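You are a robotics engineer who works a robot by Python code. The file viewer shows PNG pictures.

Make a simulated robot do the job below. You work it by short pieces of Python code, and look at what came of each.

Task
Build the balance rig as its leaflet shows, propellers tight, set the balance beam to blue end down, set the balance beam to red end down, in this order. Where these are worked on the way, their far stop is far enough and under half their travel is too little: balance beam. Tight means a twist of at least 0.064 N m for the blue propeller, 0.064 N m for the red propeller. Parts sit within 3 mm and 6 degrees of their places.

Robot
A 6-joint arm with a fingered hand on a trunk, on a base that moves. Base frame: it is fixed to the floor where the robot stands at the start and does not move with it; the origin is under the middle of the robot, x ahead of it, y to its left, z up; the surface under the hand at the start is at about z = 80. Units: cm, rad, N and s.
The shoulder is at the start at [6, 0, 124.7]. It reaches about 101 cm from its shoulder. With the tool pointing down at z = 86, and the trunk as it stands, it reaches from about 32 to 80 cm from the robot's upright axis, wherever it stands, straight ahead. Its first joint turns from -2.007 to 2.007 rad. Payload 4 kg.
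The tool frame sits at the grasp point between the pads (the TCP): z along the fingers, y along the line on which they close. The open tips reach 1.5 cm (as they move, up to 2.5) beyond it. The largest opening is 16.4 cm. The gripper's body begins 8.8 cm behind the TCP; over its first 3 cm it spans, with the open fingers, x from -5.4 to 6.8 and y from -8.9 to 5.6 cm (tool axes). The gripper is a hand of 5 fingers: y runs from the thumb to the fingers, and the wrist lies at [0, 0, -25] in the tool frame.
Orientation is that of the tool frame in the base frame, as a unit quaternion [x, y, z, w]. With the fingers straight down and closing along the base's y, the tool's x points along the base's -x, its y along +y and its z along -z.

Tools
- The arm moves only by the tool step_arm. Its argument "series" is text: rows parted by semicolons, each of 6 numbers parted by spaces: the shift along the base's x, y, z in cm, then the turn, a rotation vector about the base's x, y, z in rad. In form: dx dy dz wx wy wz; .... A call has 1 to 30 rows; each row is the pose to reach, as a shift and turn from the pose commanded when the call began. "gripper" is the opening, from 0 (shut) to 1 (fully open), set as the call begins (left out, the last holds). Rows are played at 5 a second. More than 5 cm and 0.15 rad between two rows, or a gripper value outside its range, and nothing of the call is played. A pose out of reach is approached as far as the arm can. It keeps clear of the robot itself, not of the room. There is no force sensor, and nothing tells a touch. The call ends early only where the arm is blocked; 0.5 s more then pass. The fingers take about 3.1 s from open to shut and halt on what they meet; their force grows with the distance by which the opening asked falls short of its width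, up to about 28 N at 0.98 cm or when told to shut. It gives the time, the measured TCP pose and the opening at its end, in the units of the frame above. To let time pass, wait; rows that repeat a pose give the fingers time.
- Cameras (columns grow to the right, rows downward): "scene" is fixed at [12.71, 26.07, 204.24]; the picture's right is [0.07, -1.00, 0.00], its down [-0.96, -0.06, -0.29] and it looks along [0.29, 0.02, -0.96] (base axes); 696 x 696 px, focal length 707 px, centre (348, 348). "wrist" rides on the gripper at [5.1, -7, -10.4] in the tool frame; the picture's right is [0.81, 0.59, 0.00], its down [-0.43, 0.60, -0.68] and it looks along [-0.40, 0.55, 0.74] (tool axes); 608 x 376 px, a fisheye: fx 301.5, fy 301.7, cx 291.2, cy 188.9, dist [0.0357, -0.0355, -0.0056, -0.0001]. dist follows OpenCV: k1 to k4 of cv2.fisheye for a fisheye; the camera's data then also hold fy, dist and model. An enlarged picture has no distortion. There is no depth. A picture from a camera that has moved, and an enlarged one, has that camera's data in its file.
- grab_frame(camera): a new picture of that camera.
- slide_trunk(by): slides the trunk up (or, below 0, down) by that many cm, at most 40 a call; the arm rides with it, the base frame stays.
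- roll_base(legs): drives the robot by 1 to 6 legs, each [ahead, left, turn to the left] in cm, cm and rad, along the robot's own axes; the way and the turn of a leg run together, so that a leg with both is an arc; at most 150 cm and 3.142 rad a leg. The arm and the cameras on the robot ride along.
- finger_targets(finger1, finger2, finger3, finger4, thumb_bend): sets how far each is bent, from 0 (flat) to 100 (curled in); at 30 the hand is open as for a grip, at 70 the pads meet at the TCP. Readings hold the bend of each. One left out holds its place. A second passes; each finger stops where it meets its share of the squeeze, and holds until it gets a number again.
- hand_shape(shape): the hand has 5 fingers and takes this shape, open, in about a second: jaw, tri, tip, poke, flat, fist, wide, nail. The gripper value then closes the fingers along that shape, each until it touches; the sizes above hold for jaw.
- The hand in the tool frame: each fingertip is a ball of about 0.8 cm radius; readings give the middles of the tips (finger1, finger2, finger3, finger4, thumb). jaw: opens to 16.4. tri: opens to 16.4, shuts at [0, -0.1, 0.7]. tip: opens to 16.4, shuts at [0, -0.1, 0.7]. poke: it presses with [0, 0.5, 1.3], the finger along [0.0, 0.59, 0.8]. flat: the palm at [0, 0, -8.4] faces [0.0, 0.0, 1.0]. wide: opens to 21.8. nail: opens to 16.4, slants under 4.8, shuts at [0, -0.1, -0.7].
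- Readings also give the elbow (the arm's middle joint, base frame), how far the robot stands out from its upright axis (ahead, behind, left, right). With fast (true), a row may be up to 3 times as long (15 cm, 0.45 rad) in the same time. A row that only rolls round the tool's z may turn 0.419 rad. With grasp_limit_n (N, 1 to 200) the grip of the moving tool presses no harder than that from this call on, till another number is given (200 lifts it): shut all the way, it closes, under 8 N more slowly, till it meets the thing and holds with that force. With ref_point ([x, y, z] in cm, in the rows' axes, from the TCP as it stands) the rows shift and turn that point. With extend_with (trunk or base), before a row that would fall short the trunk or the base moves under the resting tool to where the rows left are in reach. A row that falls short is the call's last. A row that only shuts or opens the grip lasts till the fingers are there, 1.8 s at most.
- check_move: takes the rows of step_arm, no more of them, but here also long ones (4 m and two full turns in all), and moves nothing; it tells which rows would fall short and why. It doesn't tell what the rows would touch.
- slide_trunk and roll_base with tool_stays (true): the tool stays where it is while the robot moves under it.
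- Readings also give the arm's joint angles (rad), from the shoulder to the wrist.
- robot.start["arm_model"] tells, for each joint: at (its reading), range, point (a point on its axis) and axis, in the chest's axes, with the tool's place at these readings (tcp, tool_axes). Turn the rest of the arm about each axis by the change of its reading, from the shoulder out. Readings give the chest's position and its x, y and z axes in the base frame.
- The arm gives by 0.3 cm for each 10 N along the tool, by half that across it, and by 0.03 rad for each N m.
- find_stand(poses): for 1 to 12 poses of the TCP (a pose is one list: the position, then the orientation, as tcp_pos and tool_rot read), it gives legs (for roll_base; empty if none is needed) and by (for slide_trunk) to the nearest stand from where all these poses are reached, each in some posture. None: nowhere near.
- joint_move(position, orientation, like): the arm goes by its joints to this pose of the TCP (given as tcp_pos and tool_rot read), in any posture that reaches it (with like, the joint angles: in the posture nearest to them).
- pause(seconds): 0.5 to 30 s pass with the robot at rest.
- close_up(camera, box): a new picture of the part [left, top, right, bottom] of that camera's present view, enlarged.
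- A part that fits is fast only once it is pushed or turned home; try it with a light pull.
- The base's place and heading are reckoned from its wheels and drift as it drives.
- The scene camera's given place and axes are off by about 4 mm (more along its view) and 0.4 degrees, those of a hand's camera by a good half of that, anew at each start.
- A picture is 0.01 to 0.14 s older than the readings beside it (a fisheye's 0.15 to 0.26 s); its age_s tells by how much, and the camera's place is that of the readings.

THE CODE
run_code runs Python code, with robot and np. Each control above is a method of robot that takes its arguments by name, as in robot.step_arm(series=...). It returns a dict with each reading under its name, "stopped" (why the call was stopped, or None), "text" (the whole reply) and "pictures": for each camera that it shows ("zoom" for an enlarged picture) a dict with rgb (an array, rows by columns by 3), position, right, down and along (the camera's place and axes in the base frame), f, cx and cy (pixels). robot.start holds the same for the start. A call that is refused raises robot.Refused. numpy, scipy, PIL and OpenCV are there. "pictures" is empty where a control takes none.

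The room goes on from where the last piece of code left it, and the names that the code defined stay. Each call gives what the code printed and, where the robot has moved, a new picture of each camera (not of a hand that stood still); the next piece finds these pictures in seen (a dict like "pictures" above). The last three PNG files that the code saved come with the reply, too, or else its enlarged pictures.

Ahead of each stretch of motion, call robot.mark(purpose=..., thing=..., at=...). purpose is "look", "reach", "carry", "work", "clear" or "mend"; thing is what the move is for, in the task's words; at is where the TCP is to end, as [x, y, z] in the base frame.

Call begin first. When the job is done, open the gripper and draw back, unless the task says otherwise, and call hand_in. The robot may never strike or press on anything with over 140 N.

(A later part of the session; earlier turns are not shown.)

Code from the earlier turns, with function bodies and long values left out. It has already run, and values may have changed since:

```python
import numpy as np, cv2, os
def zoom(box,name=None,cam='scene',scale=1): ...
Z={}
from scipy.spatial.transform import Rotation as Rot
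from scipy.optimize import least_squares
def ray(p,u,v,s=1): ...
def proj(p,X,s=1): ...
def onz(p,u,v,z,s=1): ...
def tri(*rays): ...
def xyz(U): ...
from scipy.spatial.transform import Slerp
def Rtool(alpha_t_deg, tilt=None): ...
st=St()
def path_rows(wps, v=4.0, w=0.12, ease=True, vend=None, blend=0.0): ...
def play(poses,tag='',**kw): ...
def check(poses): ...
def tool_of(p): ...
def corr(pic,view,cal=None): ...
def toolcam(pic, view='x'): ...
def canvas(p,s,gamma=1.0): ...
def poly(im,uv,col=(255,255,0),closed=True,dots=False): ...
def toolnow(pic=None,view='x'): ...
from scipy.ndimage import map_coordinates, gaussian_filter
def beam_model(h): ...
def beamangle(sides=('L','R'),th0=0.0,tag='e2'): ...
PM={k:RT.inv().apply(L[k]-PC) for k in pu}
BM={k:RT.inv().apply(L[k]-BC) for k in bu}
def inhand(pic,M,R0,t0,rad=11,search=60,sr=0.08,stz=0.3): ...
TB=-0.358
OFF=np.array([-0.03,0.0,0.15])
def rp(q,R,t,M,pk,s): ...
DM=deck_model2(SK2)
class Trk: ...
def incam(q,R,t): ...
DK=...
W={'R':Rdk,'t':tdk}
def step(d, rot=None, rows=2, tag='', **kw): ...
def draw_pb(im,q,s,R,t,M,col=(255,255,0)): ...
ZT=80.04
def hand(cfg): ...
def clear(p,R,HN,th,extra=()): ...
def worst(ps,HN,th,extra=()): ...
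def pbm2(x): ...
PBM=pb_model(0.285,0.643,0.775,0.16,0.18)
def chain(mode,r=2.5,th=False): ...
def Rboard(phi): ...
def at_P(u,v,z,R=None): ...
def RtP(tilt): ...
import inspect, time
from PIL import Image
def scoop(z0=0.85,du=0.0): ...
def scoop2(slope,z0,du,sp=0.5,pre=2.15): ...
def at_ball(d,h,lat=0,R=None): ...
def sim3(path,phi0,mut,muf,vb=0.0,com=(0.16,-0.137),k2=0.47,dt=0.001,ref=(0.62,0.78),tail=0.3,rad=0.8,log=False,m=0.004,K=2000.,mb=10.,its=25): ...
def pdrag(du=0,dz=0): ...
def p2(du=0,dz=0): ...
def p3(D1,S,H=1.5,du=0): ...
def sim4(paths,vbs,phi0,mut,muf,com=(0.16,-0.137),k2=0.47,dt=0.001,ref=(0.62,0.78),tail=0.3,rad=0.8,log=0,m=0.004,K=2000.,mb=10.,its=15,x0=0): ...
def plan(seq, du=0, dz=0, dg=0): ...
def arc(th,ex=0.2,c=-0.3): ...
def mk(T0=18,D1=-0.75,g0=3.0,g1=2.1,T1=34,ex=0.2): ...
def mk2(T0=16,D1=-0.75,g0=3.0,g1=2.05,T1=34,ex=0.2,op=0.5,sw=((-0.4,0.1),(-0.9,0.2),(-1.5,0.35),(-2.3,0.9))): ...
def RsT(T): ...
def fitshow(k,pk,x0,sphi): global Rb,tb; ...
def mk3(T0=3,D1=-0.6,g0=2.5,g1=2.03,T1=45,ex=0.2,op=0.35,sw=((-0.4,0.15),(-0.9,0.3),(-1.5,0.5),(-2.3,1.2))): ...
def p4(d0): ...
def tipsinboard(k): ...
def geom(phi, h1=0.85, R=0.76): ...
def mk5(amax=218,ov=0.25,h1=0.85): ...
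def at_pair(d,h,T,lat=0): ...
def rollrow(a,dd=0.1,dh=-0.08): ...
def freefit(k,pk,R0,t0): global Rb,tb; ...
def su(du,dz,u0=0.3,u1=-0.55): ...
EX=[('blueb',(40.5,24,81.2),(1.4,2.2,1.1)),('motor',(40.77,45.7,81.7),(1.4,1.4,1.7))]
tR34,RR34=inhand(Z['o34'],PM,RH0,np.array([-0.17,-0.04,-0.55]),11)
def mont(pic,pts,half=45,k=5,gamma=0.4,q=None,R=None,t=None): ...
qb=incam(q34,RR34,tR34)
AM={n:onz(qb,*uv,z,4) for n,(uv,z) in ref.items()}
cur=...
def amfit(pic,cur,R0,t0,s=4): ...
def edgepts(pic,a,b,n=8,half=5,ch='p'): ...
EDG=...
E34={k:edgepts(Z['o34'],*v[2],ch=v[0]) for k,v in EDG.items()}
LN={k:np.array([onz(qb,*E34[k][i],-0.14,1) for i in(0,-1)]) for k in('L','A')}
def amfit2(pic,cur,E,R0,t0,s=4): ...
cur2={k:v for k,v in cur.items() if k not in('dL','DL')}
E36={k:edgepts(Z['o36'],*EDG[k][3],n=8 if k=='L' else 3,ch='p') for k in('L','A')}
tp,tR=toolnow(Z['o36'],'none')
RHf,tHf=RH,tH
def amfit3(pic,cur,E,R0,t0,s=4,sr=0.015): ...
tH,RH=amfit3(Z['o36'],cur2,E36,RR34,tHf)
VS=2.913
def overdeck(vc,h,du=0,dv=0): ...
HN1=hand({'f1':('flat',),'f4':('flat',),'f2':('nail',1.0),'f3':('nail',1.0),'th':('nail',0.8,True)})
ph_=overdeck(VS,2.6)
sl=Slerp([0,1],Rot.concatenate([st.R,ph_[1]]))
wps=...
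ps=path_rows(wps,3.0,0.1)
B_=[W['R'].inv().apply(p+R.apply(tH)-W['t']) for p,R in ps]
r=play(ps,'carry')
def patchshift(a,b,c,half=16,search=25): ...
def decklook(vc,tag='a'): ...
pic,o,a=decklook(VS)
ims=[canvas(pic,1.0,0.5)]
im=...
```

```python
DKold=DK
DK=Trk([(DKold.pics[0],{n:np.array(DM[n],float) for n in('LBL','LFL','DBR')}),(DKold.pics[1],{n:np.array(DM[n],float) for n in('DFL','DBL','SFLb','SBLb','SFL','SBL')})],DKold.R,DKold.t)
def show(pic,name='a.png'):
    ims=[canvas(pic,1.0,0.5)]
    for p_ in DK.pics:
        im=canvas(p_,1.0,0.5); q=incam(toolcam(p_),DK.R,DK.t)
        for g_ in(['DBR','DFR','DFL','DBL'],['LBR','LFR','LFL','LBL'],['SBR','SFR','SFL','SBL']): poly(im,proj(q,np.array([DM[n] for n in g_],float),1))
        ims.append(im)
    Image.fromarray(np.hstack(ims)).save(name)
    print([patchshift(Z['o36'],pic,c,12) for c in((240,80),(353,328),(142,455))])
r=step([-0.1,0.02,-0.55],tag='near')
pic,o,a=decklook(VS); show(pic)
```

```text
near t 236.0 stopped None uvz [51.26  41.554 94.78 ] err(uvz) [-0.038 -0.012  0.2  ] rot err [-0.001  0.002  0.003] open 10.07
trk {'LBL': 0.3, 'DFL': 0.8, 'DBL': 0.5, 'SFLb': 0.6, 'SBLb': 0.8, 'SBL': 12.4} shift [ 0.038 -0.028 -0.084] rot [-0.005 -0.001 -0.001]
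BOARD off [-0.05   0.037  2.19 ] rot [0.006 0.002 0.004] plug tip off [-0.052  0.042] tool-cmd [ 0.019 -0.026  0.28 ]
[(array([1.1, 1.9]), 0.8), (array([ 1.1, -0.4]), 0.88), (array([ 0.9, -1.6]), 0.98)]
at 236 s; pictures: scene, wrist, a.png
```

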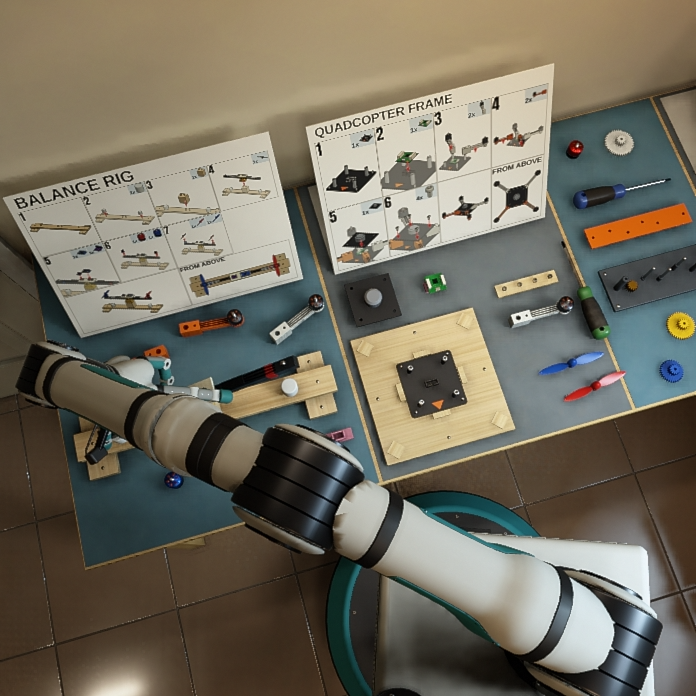

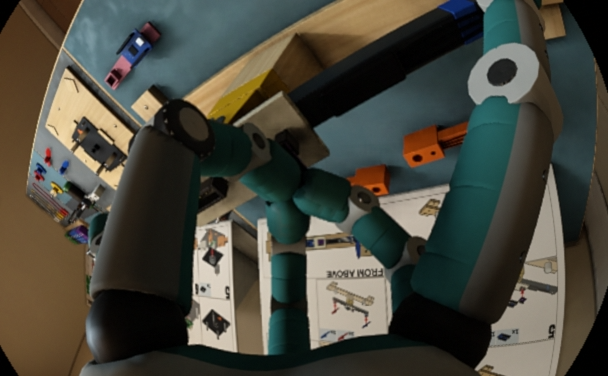

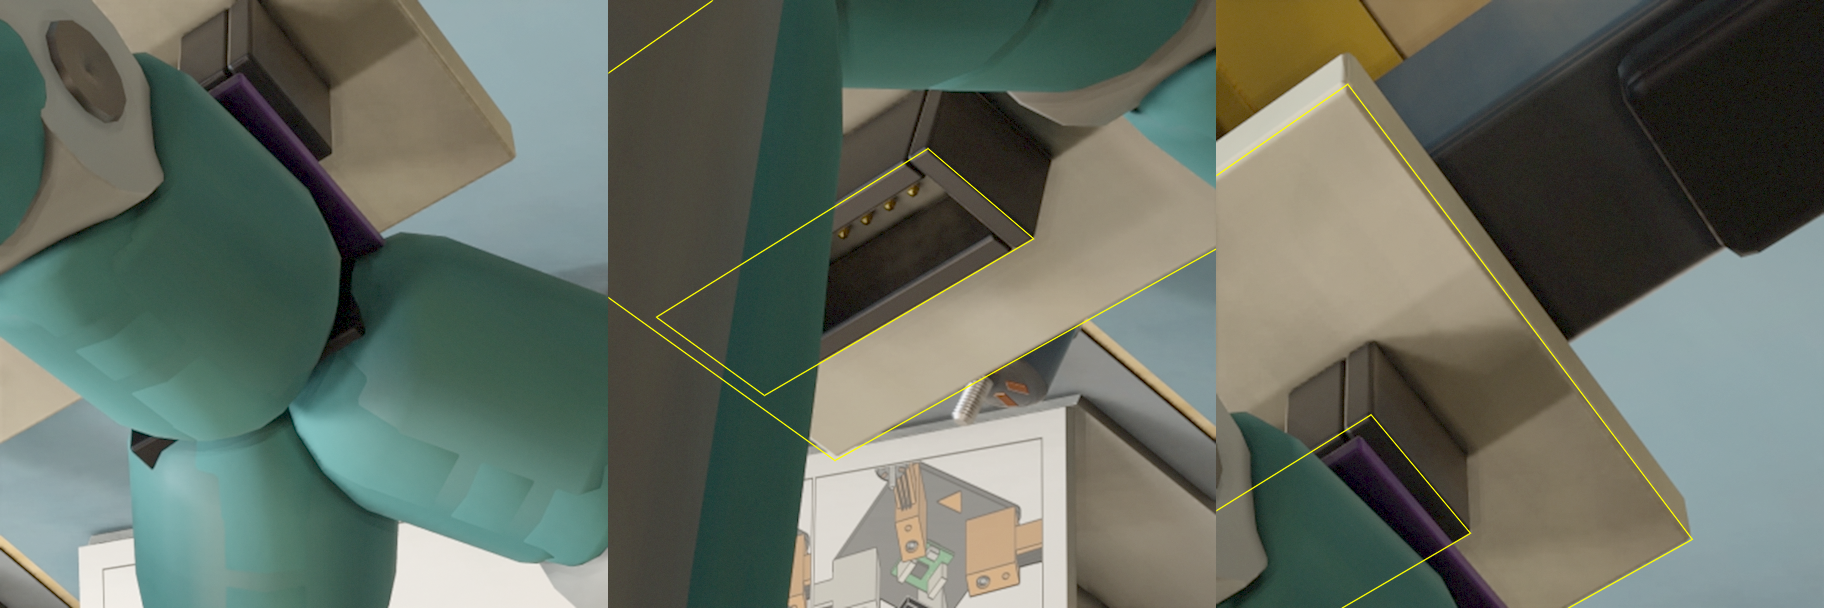

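```python
r=step([0.01,-0.01,-0.62],rows=3,tag='enter')
pic,o,a=decklook(VS); show(pic)
```

```text
enter t 236.9 stopped None uvz [51.264 41.447 94.57 ] err(uvz) [-0.046  0.1    0.57 ] rot err [0.    0.    0.004] open 10.07
trk {'LBL': 0.1, 'DFL': 0.3, 'DBL': 0.8, 'SFLb': 1.1, 'SBLb': 0.5} shift [-0.218 -0.036  0.031] rot [-0.003  0.    -0.001]
BOARD off [-0.065  0.032  1.8  ] rot [0.004 0.001 0.002] plug tip off [-0.066  0.036] tool-cmd [-0.006 -0.024  0.511]
[(array([3.9, 7.2]), 0.56), (array([2.1, 0.8]), 0.88), (array([2.2, 0. ]), 0.97)]
at 237 s; pictures: scene, wrist, a.png
```

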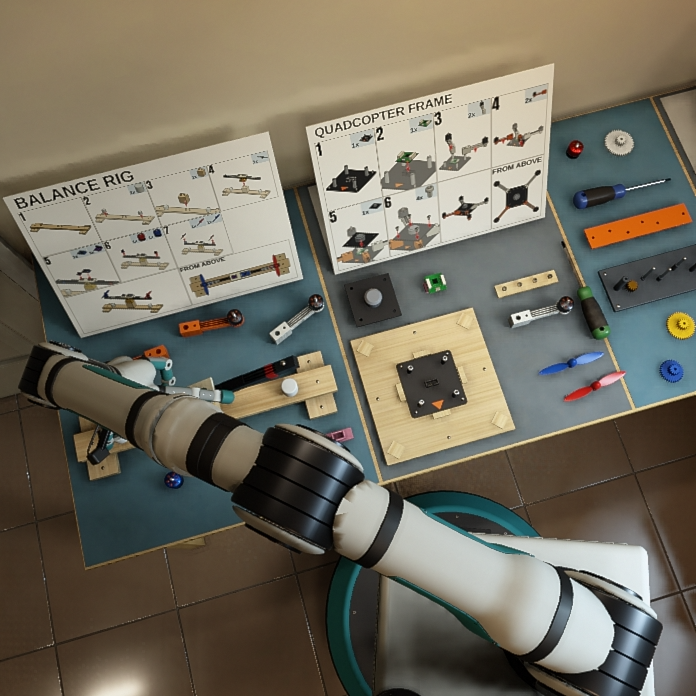

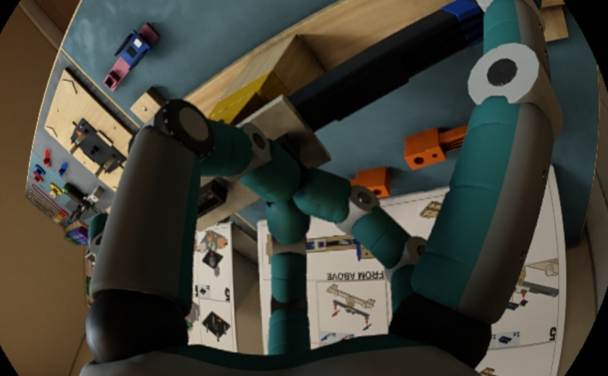

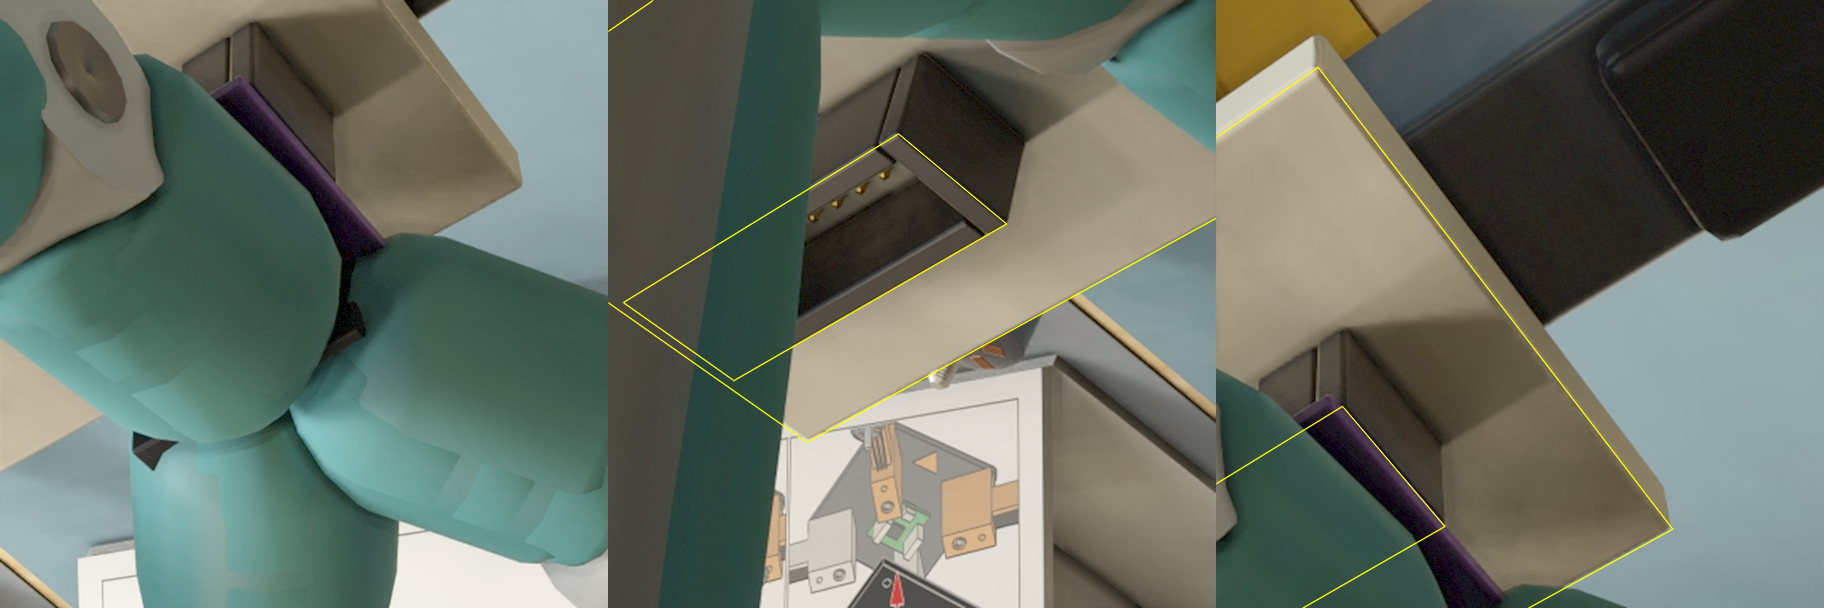

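```python
r=step([0.2,-0.04,0.0],rows=4,tag='slide')
pic,o,a=decklook(VS); show(pic)
```

```text
slide t 237.8 stopped None uvz [51.301 41.433 94.52 ] err(uvz) [-0.209  0.122  0.506] rot err [-0.001  0.002  0.003] open 10.07
trk {'LBL': 0.2, 'DFL': 0.3, 'DBL': 1.7, 'SFLb': 1.2, 'SBLb': 0.8} shift [-0.065  0.002  0.112] rot [-0.005 -0.002 -0.001]
BOARD off [-0.042  0.034  1.671] rot [0.005 0.005 0.004] plug tip off [-0.047  0.039] tool-cmd [-0.186  0.02   0.378]
[(array([1.4, 4.5]), 0.61), (array([0.7, 0.7]), 0.87), (array([ 1.2, -1. ]), 0.94)]
at 238 s; pictures: scene, wrist, a.png
```

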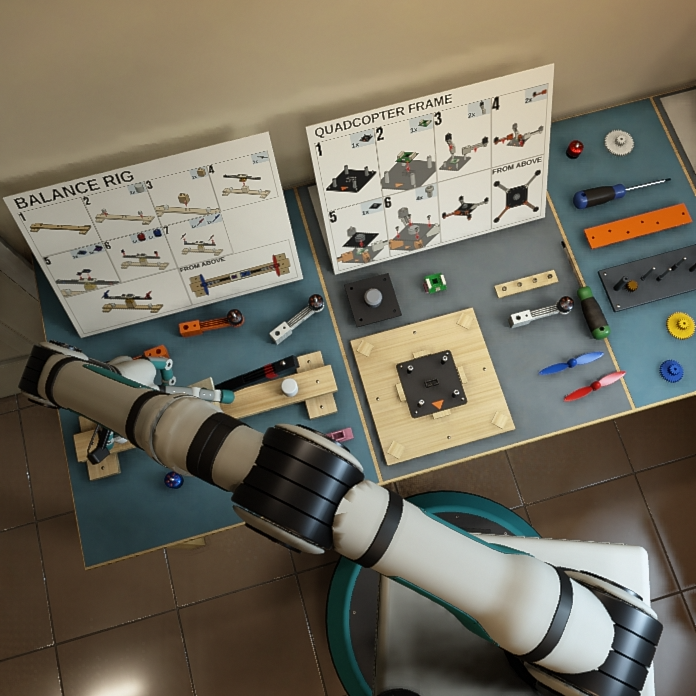

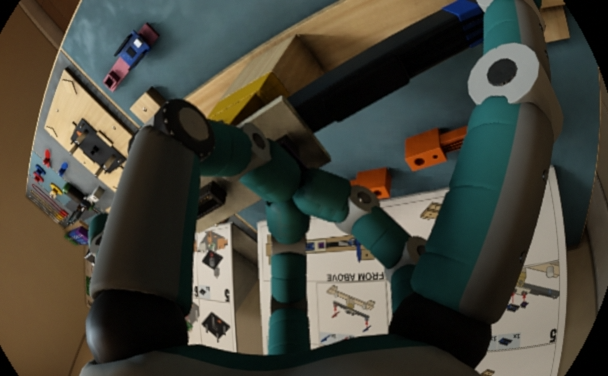

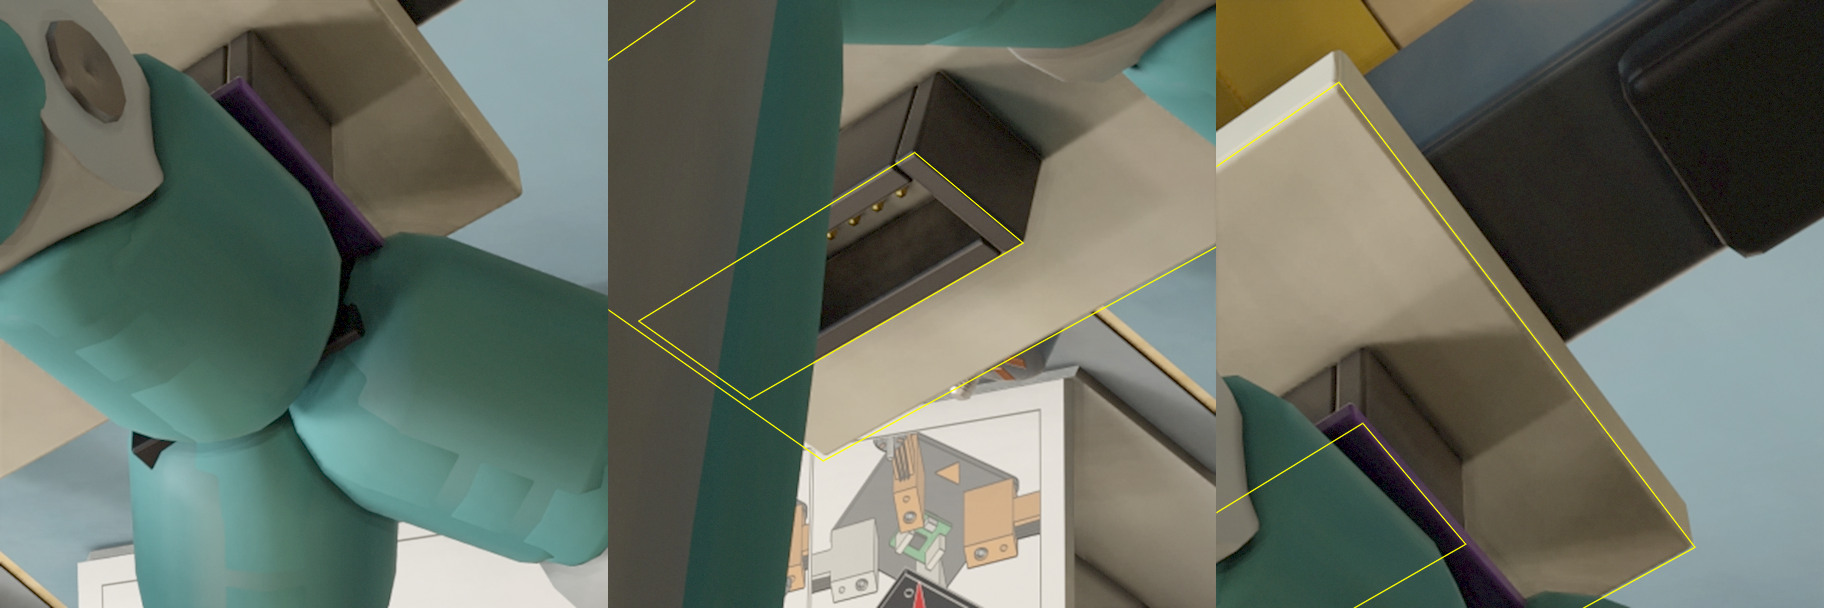

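```python
r=step([-0.06,0.0,-0.6],rows=3,tag='push')
pic,o,a=decklook(VS); show(pic)
```

```text
push t 238.9 stopped None uvz [51.296 41.478 94.   ] err(uvz) [-0.157  0.37   0.551] rot err [-0.001  0.002  0.003] open 10.07
trk {'LBL': 0.2, 'DFL': 0.8, 'SFLb': 1.8} shift [-0.132  0.05   0.067] rot [ 0.003 -0.     0.002]
BOARD off [-0.023  0.062  1.119] rot [-0.003  0.003  0.001] plug tip off [-0.025  0.058] tool-cmd [-0.105  0.039  0.428]
[(array([0.8, 7.4]), 0.75), (array([1.1, 1.8]), 0.86), (array([2.3, 0.6]), 0.92)]
at 239 s; pictures: scene, wrist, a.png
```

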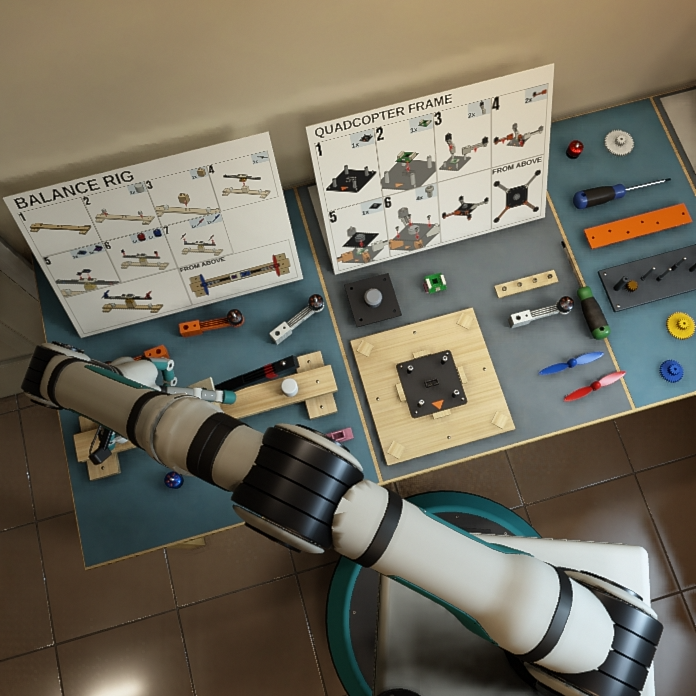

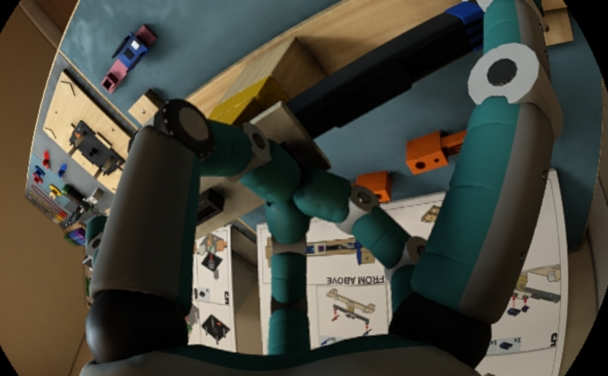

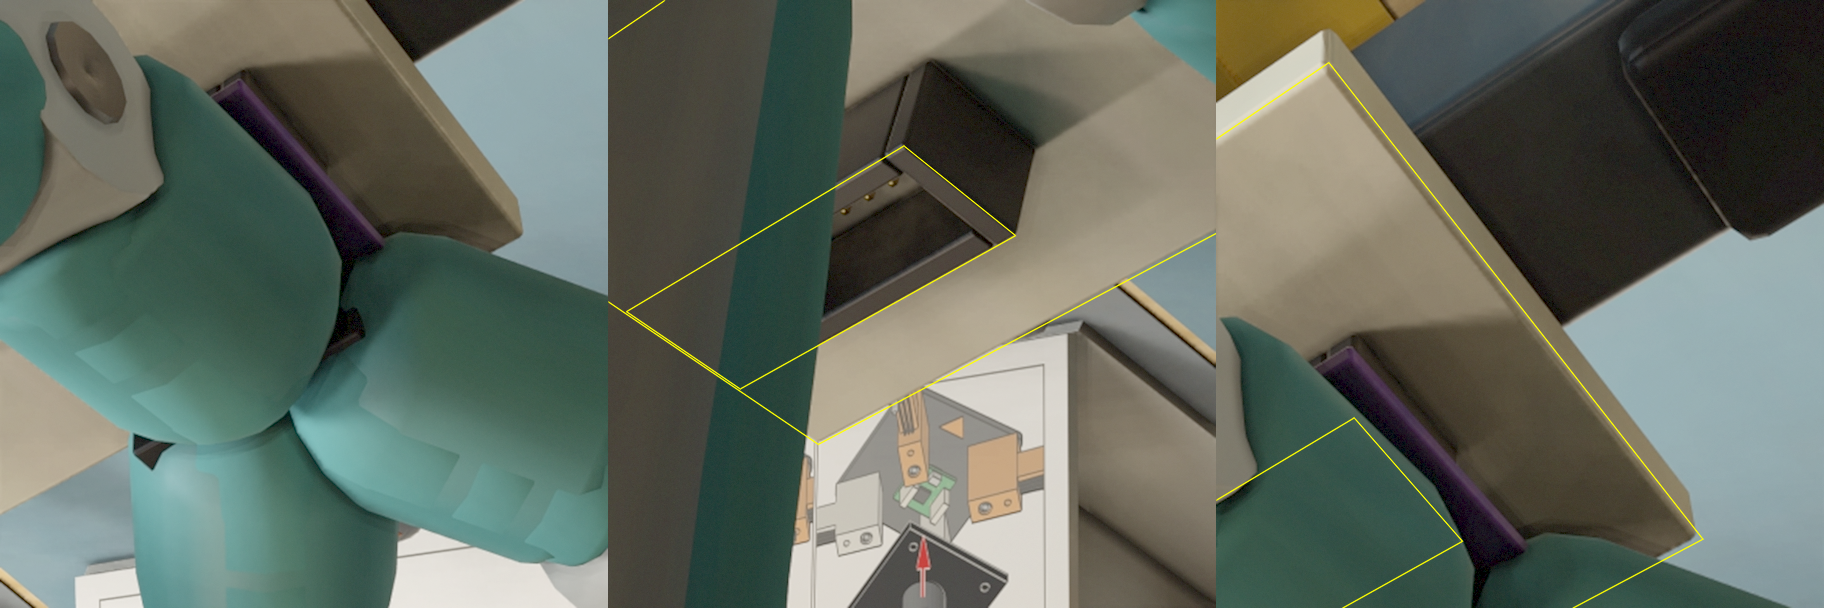

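```python
robot.mark(purpose='work',thing='purple board',at=list(map(float,st.p)))
r=step([-0.02,0.0,-0.65],rows=3,tag='press')
pic,o,a=decklook(VS); show(pic)
```

```text
press t 239.7 stopped None uvz [51.259 41.374 93.81 ] err(uvz) [-0.176  0.486  0.973] rot err [0.003 0.002 0.002] open 10.07
trk {'LBL': 0.3, 'DFL': 1.0, 'SFLb': 2.7} shift [-0.075  0.22   0.071] rot [ 0.004 -0.001  0.002]
BOARD off [-0.012  0.053  1.014] rot [-0.003  0.001  0.   ] plug tip off [-0.013  0.05 ] tool-cmd [-0.073  0.031  0.974]
[(array([1.2, 9.8]), 0.68), (array([1.1, 4.1]), 0.88), (array([1.6, 3.1]), 0.94)]
at 240 s; pictures: scene, wrist, a.png
```

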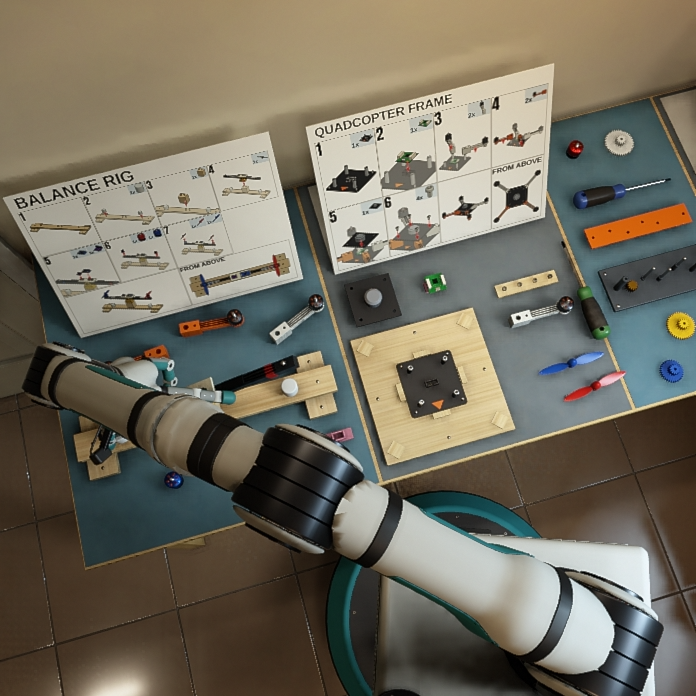

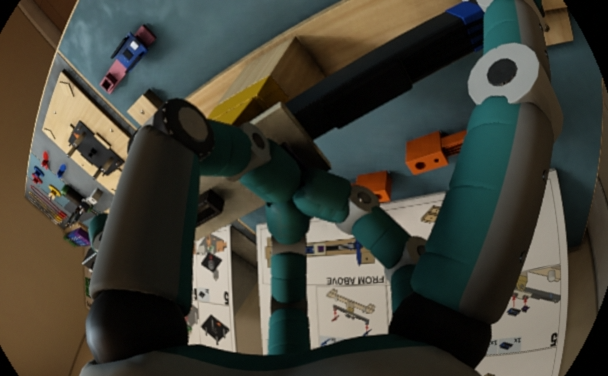

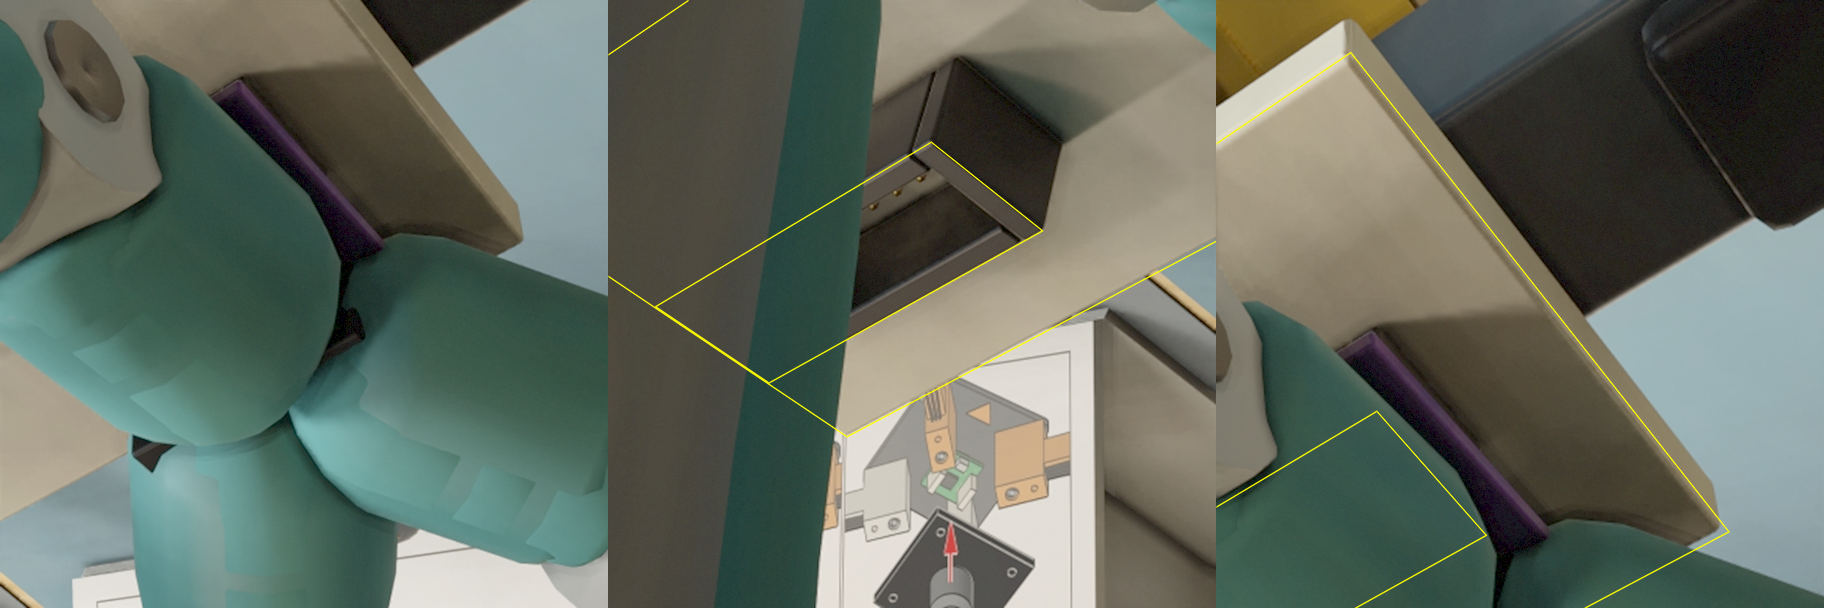

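```python
r=step([-0.03,0.0,1.1],rows=3,tag='pull')
pic,o,a=decklook(VS); show(pic)
```

```text
pull t 240.6 stopped None uvz [51.245 41.453 93.96 ] err(uvz) [-0.156  0.194  0.087] rot err [-0.002  0.003  0.003] open 10.06
trk {'LBL': 0.3, 'DFL': 1.1, 'SFLb': 4.6} shift [0.024 0.035 0.103] rot [ 0.006 -0.001  0.002]
BOARD off [0.003 0.066 1.064] rot [-0.007  0.004  0.001] plug tip off [-0.001  0.059] tool-cmd [-0.03   0.041 -0.079]
[(array([2. , 6.2]), 0.63), (array([-1.7, -1. ]), 0.88), (array([-1.8, -2.7]), 0.96)]
at 241 s; pictures: scene, wrist, a.png
```

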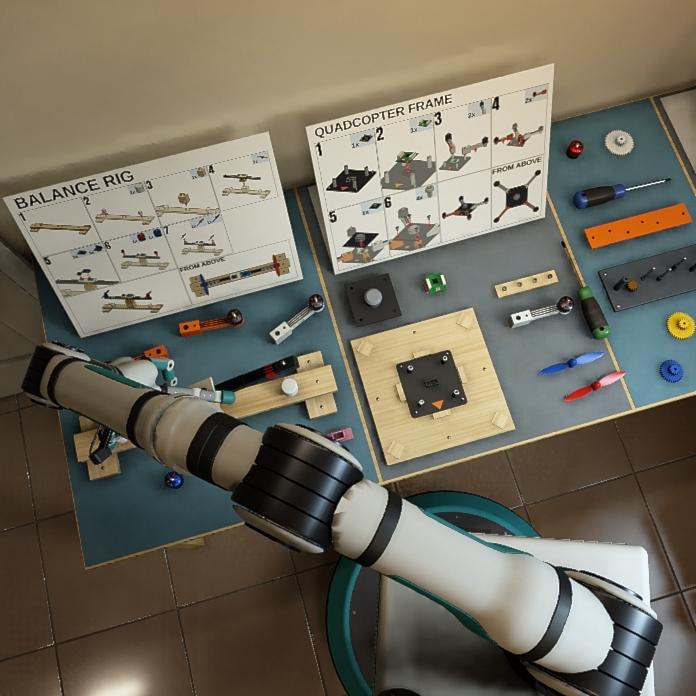

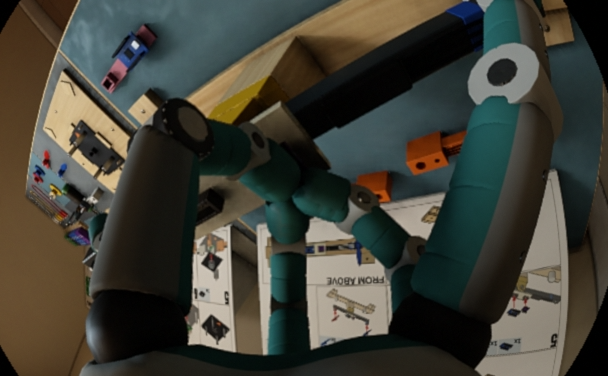

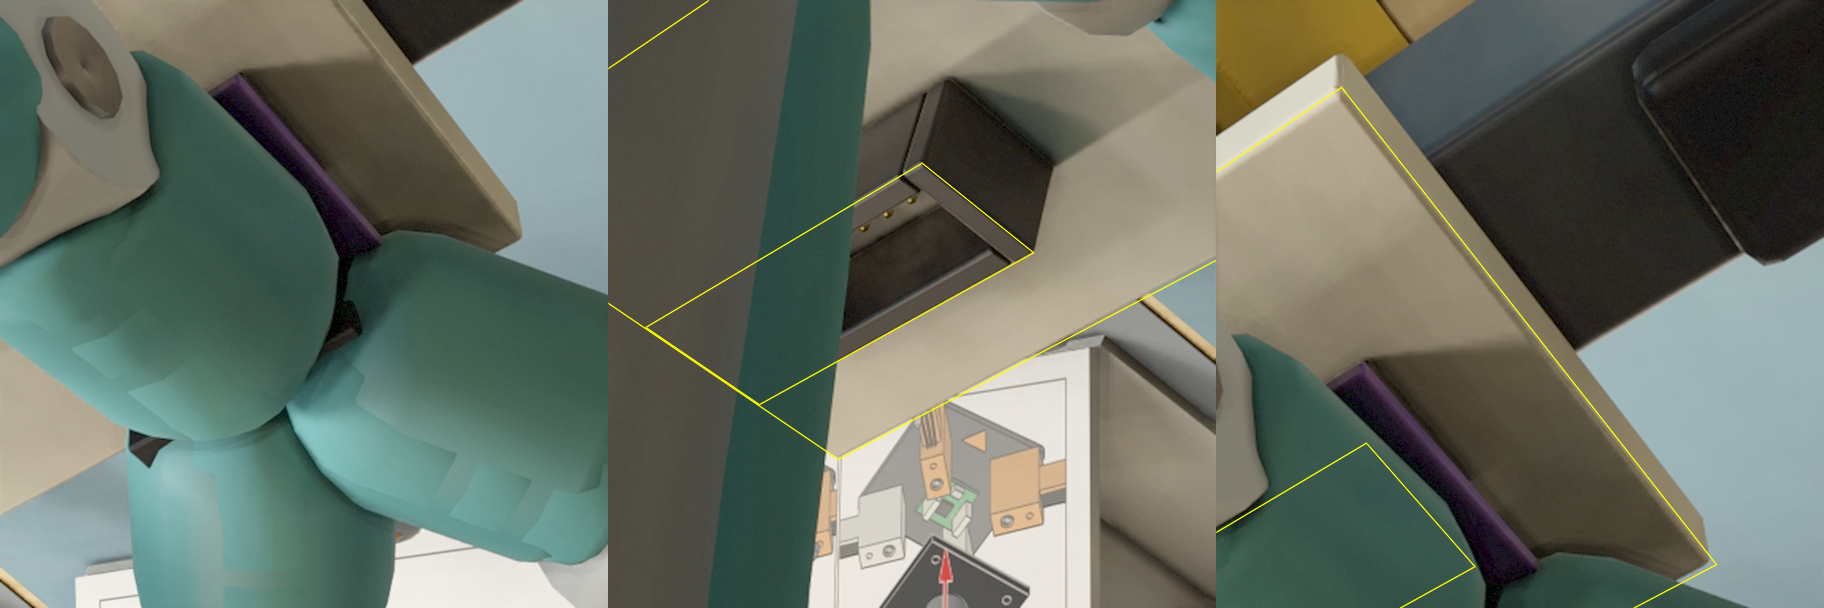

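```python
n_=W['R'].apply([0,0,1.0]); p0=st.p.copy()
robot.mark(purpose='clear',thing='purple board',at=list(map(float,p0+n_*4)))
r=play([(p0+n_*a,st.R) for a in(-0.05,0.15,0.6,1.4,2.6,3.6,4.2)],'release',gripper=0.3); print(r['fingertips'])
w=robot.grab_frame(camera='wrist')['pictures']['wrist']; c=proj(corr(w,'none'),W['t']+W['R'].apply([0,VS-1,1]))
pic=zoom([int(c[0]-70),int(c[1]-70),int(c[0]+70),int(c[1]+70)],cam='wrist'); Z['o40']=pic
Image.fromarray(canvas(pic,1.5,0.55)).save('a_raw.png')
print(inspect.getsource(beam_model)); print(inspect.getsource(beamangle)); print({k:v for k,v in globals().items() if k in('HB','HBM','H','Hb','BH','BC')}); print(BM)
```

```text
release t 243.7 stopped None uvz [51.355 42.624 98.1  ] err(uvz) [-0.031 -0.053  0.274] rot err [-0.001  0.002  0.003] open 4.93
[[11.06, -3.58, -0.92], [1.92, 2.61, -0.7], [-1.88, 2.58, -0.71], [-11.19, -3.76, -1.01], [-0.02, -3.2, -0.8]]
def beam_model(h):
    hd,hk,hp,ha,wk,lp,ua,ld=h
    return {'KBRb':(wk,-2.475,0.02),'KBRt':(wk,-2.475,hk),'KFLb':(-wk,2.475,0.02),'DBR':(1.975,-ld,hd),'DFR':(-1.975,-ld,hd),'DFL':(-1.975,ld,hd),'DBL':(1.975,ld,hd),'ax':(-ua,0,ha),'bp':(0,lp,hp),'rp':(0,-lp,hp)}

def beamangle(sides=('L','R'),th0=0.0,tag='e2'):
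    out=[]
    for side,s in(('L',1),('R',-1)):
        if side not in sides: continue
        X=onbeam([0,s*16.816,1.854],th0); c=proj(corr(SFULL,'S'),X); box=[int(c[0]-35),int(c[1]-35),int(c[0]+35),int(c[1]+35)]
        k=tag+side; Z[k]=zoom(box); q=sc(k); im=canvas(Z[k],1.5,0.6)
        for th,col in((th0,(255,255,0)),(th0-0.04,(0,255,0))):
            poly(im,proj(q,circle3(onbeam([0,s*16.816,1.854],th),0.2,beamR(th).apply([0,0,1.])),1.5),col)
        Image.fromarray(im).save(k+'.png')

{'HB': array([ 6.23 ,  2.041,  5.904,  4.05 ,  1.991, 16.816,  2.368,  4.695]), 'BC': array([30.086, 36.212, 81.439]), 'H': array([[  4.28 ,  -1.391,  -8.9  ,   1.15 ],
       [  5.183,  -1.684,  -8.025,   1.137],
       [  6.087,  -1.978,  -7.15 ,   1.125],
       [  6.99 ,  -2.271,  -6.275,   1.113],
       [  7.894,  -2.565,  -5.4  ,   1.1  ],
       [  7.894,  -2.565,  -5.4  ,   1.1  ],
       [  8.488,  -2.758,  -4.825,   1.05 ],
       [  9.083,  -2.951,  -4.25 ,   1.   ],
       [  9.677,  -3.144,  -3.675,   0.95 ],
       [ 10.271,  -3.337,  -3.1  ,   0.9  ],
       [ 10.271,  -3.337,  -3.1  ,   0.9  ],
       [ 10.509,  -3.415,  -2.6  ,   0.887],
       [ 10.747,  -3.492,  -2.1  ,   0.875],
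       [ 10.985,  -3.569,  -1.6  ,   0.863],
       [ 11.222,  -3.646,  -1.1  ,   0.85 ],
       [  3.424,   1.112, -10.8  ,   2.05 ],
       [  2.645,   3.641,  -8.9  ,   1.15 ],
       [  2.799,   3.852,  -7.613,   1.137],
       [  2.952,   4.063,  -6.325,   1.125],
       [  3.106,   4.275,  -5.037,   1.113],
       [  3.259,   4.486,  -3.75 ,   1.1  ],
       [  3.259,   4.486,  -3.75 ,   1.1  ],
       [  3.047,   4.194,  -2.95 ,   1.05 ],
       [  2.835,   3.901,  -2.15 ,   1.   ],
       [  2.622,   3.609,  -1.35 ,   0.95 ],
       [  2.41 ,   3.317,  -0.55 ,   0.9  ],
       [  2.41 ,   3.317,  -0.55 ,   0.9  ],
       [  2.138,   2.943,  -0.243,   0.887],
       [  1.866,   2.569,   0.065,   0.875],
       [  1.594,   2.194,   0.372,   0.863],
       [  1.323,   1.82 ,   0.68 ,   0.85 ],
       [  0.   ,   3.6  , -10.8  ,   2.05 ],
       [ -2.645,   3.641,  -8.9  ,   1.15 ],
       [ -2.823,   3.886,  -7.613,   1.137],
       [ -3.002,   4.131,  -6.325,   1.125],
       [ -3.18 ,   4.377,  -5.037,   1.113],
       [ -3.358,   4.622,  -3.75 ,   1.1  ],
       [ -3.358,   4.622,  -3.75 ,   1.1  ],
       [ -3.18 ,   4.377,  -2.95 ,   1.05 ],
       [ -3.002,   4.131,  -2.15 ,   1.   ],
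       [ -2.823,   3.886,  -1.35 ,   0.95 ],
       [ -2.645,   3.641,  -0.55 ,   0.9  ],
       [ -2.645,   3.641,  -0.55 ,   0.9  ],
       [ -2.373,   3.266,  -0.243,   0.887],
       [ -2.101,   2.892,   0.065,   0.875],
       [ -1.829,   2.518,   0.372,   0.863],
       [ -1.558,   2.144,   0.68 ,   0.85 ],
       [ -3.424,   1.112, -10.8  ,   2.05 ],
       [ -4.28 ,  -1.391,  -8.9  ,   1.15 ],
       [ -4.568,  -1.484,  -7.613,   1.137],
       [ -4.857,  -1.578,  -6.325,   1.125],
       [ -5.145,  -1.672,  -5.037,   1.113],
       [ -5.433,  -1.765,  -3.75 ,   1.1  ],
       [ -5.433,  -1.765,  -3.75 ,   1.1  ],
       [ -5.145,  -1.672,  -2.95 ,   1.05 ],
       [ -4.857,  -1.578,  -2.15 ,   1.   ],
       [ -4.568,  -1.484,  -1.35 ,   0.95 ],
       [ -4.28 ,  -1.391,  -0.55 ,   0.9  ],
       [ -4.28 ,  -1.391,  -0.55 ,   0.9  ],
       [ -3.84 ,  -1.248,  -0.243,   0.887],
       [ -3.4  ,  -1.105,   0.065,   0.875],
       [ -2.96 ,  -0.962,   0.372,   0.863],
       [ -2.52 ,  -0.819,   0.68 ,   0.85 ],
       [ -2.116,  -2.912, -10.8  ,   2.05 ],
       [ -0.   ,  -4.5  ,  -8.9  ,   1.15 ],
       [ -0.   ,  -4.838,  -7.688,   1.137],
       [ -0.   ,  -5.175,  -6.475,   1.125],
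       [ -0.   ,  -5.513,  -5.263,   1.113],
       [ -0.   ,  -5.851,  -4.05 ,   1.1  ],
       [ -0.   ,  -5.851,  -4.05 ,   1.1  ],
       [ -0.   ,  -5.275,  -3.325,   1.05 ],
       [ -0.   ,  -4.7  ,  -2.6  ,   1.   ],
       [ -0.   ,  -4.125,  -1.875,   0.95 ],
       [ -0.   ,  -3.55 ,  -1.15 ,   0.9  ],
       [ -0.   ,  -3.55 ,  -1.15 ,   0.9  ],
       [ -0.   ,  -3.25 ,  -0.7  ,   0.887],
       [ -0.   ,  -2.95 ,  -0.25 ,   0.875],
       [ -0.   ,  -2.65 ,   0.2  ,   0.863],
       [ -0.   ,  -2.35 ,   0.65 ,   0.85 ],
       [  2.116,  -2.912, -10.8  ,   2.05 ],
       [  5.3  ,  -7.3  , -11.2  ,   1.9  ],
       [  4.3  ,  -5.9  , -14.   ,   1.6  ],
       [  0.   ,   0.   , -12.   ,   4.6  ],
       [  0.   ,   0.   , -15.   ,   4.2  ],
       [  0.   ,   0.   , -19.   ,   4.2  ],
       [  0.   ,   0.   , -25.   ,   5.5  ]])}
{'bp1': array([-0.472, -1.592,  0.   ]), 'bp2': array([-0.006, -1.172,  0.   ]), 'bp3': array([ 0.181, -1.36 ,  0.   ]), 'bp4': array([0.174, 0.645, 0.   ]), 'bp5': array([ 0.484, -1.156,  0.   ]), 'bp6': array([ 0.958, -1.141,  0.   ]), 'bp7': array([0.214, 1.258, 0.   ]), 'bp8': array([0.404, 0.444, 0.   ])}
at 244 s; pictures: scene, wrist, a_raw.png
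```

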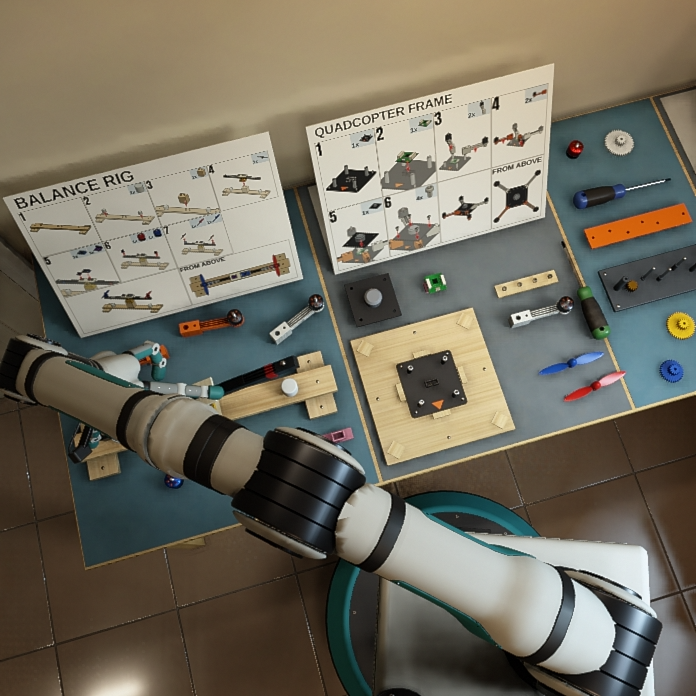

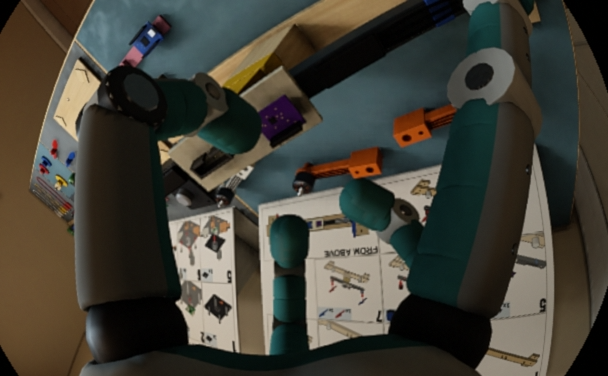

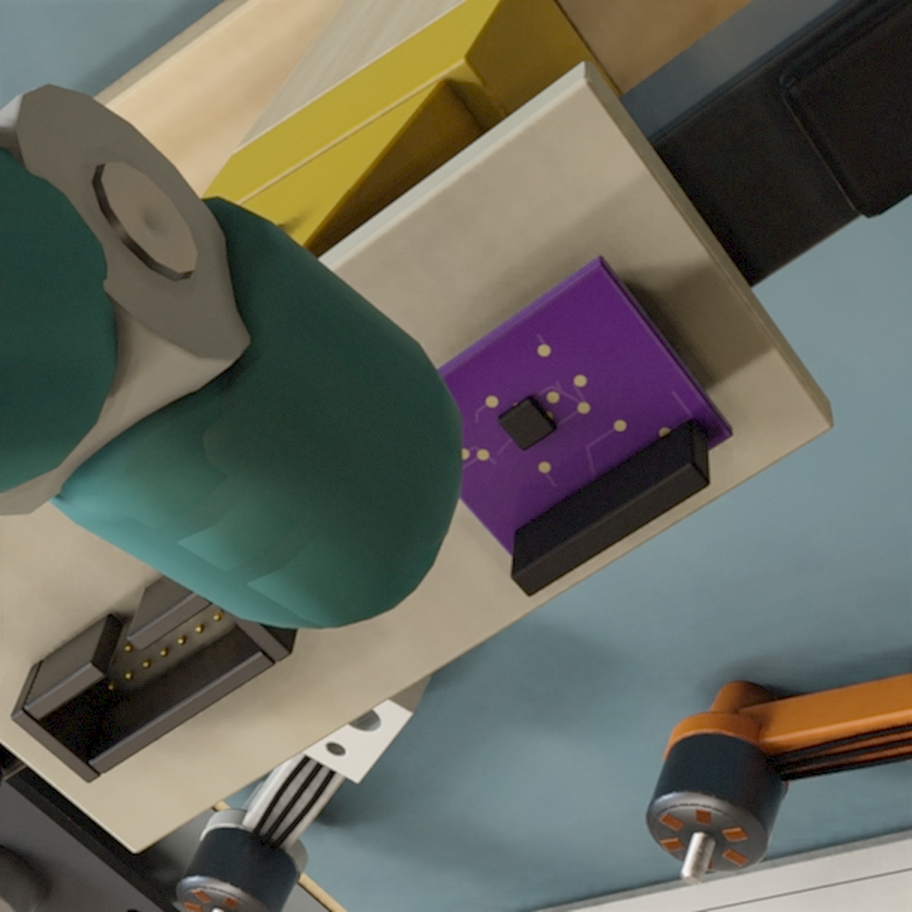

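```python
pk={'DFL':(589,89),'DBL':(831,427),'DBR':(135,852),'LFR':(12,718),'LBR':(90,782)}
q=toolcam(Z['o40']); tp,tR=tool_of(Z['o40']); R0=tR.inv()*W['R']; t0=tR.inv().apply(W['t']-tp)
g_=lambda x: np.r_[rp(q,R0*Rot.from_rotvec(x[3:]),t0+x[:3],{k:np.array(v,float) for k,v in DM.items()},pk,1.5),x[3:]/0.01]
s_=least_squares(g_,np.zeros(6),x_scale=[1,1,1,.1,.1,.1]); Rd=R0*Rot.from_rotvec(s_.x[3:]); td=t0+s_.x[:3]; print(s_.x.round(3),np.abs(s_.fun).max())
tq,Rq=inhand(Z['o40'],PM,Rd,td+Rd.apply([0,VS,1.05]),7,search=20,sr=0.02)
print('purple on deck',Rd.inv().apply(tq-td).round(3),(Rd.inv()*Rq).as_rotvec().round(3))
qa=incam(q,Rd,td); qb_=incam(toolcam(DKold.pics[1]),DKold.R,DKold.t)
print('cover near',tri(ray(qa,783,84,1.5),ray(qb_,381,72,1)),'far',tri(ray(qa,868,216,1.5),ray(qb_,499,252,1)))
for uv in((752,287),(860,215)):
    o_,d_=ray(qa,*uv,1.5); print('back edge at u=0.8',(o_+d_*(0.8-o_[0])/d_[0]).round(2))
zoom([215,345,315,415],'b.png')
```

```text
[-0.08  -0.041  0.103 -0.011  0.017 -0.008] 2.0093987478132362
inhand n 9 shift [-0.108  0.104  0.174] rot [ 0.004 -0.029  0.011] res 0.75 sd [0.007 0.006 0.017 0.003 0.004 0.001]
purple on deck [-0.108  3.017  1.224] [ 0.004 -0.029  0.011]
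cover near (array([-0.965,  6.004, -0.29 ]), [0.018, 0.018]) far (array([ 0.381,  6.037, -0.072]), [0.021, 0.021])
back edge at u=0.8 [ 0.8   4.65 -1.11]
back edge at u=0.8 [ 0.8   5.87 -1.14]
at 244 s; pictures: b.png
```

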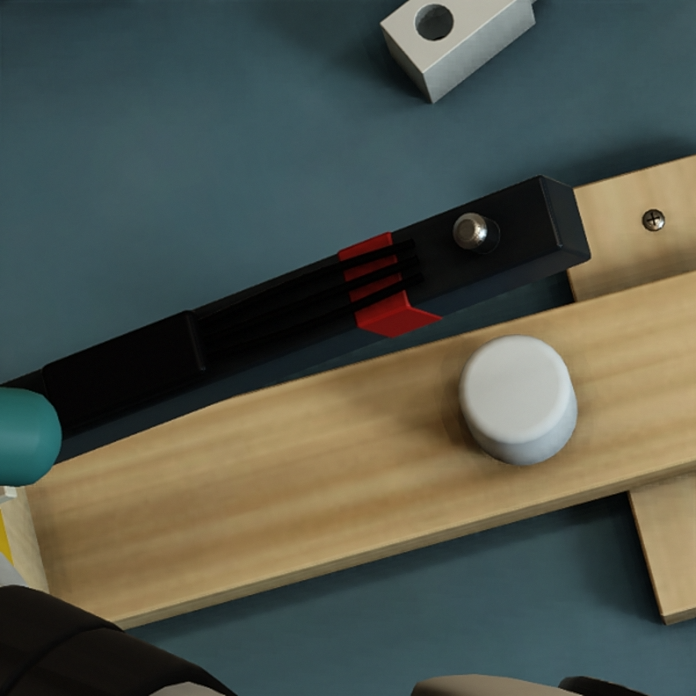

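```python
HT=hand({'f1':('flat',),'f4':('flat',),'f2':('jaw',3.5),'f3':('jaw',3.5),'th':('jaw',3.5,True)})
HTo=hand({'f1':('flat',),'f4':('flat',),'f2':('jaw',9),'f3':('jaw',9),'th':('jaw',9,True)})
print(clear(st.p,st.R,HTo,TB,EX))
R00=Rtool(0); ua=50.48-3.5*np.cos(np.radians(36))
wps=[(xyz([49.5,38,101.5]),Slerp([0,1],Rot.concatenate([st.R,R00]))(0.4)),(xyz([ua,29.5,102.5]),R00),(xyz([ua,26.6,100.6]),R00)]
ps=path_rows(wps,1.6,0.1); print(len(ps),worst(ps,HT,TB,EX),worst(ps[:6],HTo,TB,EX))
ps2=[(xyz([ua,26.6,z]),R00) for z in(99.8,98.6,97.2,95.8,94.4,93.2,92.2,91.5,91.05)]
print(clear(*ps2[-1],HT,0.358,EX),clear(*ps2[4],HT,0.0,EX)); print(check(ps+ps2))
```

```text
{'beam': (6.0, 'f4'), 'deck': (5.9, 'f4'), 'sock': (6.2, 'f4'), 'pegs': (6.5, 'f1'), 'post': (7.0, 'th'), 'plank': (11.6, 'f1'), 'feet': (13.2, 'f1'), 'stops': (9.1, 'f1'), 'blueb': (21.2, 'f4'), 'motor': (13.2, 'th')}
14 [(3.2, 'sock', 'th'), (3.6, 'sock', 'f3'), (3.7, 'sock', 'f3'), (3.8, 'sock', 'f3'), (4.1, 'sock', 'f3'), (4.2, 'sock', 'f3'), (3.9, 'sock', 'f2'), (3.8, 'sock', 'f2'), (4.0, 'beam', 'f3'), (3.6, 'beam', 'f3'), (2.9, 'beam', 'f3'), (1.7, 'beam', 'f3'), (0.9, 'beam', 'f3'), (0.5, 'beam', 'f3')] [(6.0, 'beam', 'f4'), (6.2, 'beam', 'f4'), (6.0, 'deck', 'f3'), (6.1, 'deck', 'f3'), (6.5, 'deck', 'f3'), (6.2, 'pegs', 'f4')]
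{'beam': (-0.8, 'f2'), 'deck': (1.5, 'f2'), 'sock': (2.2, 'f2'), 'pegs': (2.7, 'f3'), 'post': (3.1, 'f1'), 'plank': (6.7, 'f2'), 'feet': (9.1, 'f3'), 'stops': (4.2, 'f3'), 'blueb': (7.6, 'th'), 'motor': (10.2, 'f1')} {'beam': (-0.7, 'f2'), 'deck': (2.2, 'f2'), 'sock': (3.2, 'f2'), 'pegs': (1.8, 'f3'), 'post': (4.2, 'f1'), 'plank': (10.1, 'f2'), 'feet': (12.2, 'f3'), 'stops': (7.5, 'f3'), 'blueb': (10.8, 'th'), 'motor': (13.0, 'f1')}
every row is in reach
fingertips at the last pose, as now bent (base frame): [[28.8, 50.3, 92.1], [37.7, 43.7, 91.9], [39.0, 40.2, 91.9], [36.2, 29.3, 92.2], [32.9, 40.0, 91.9]]
at 244 s; pictures: scene, wrist
```

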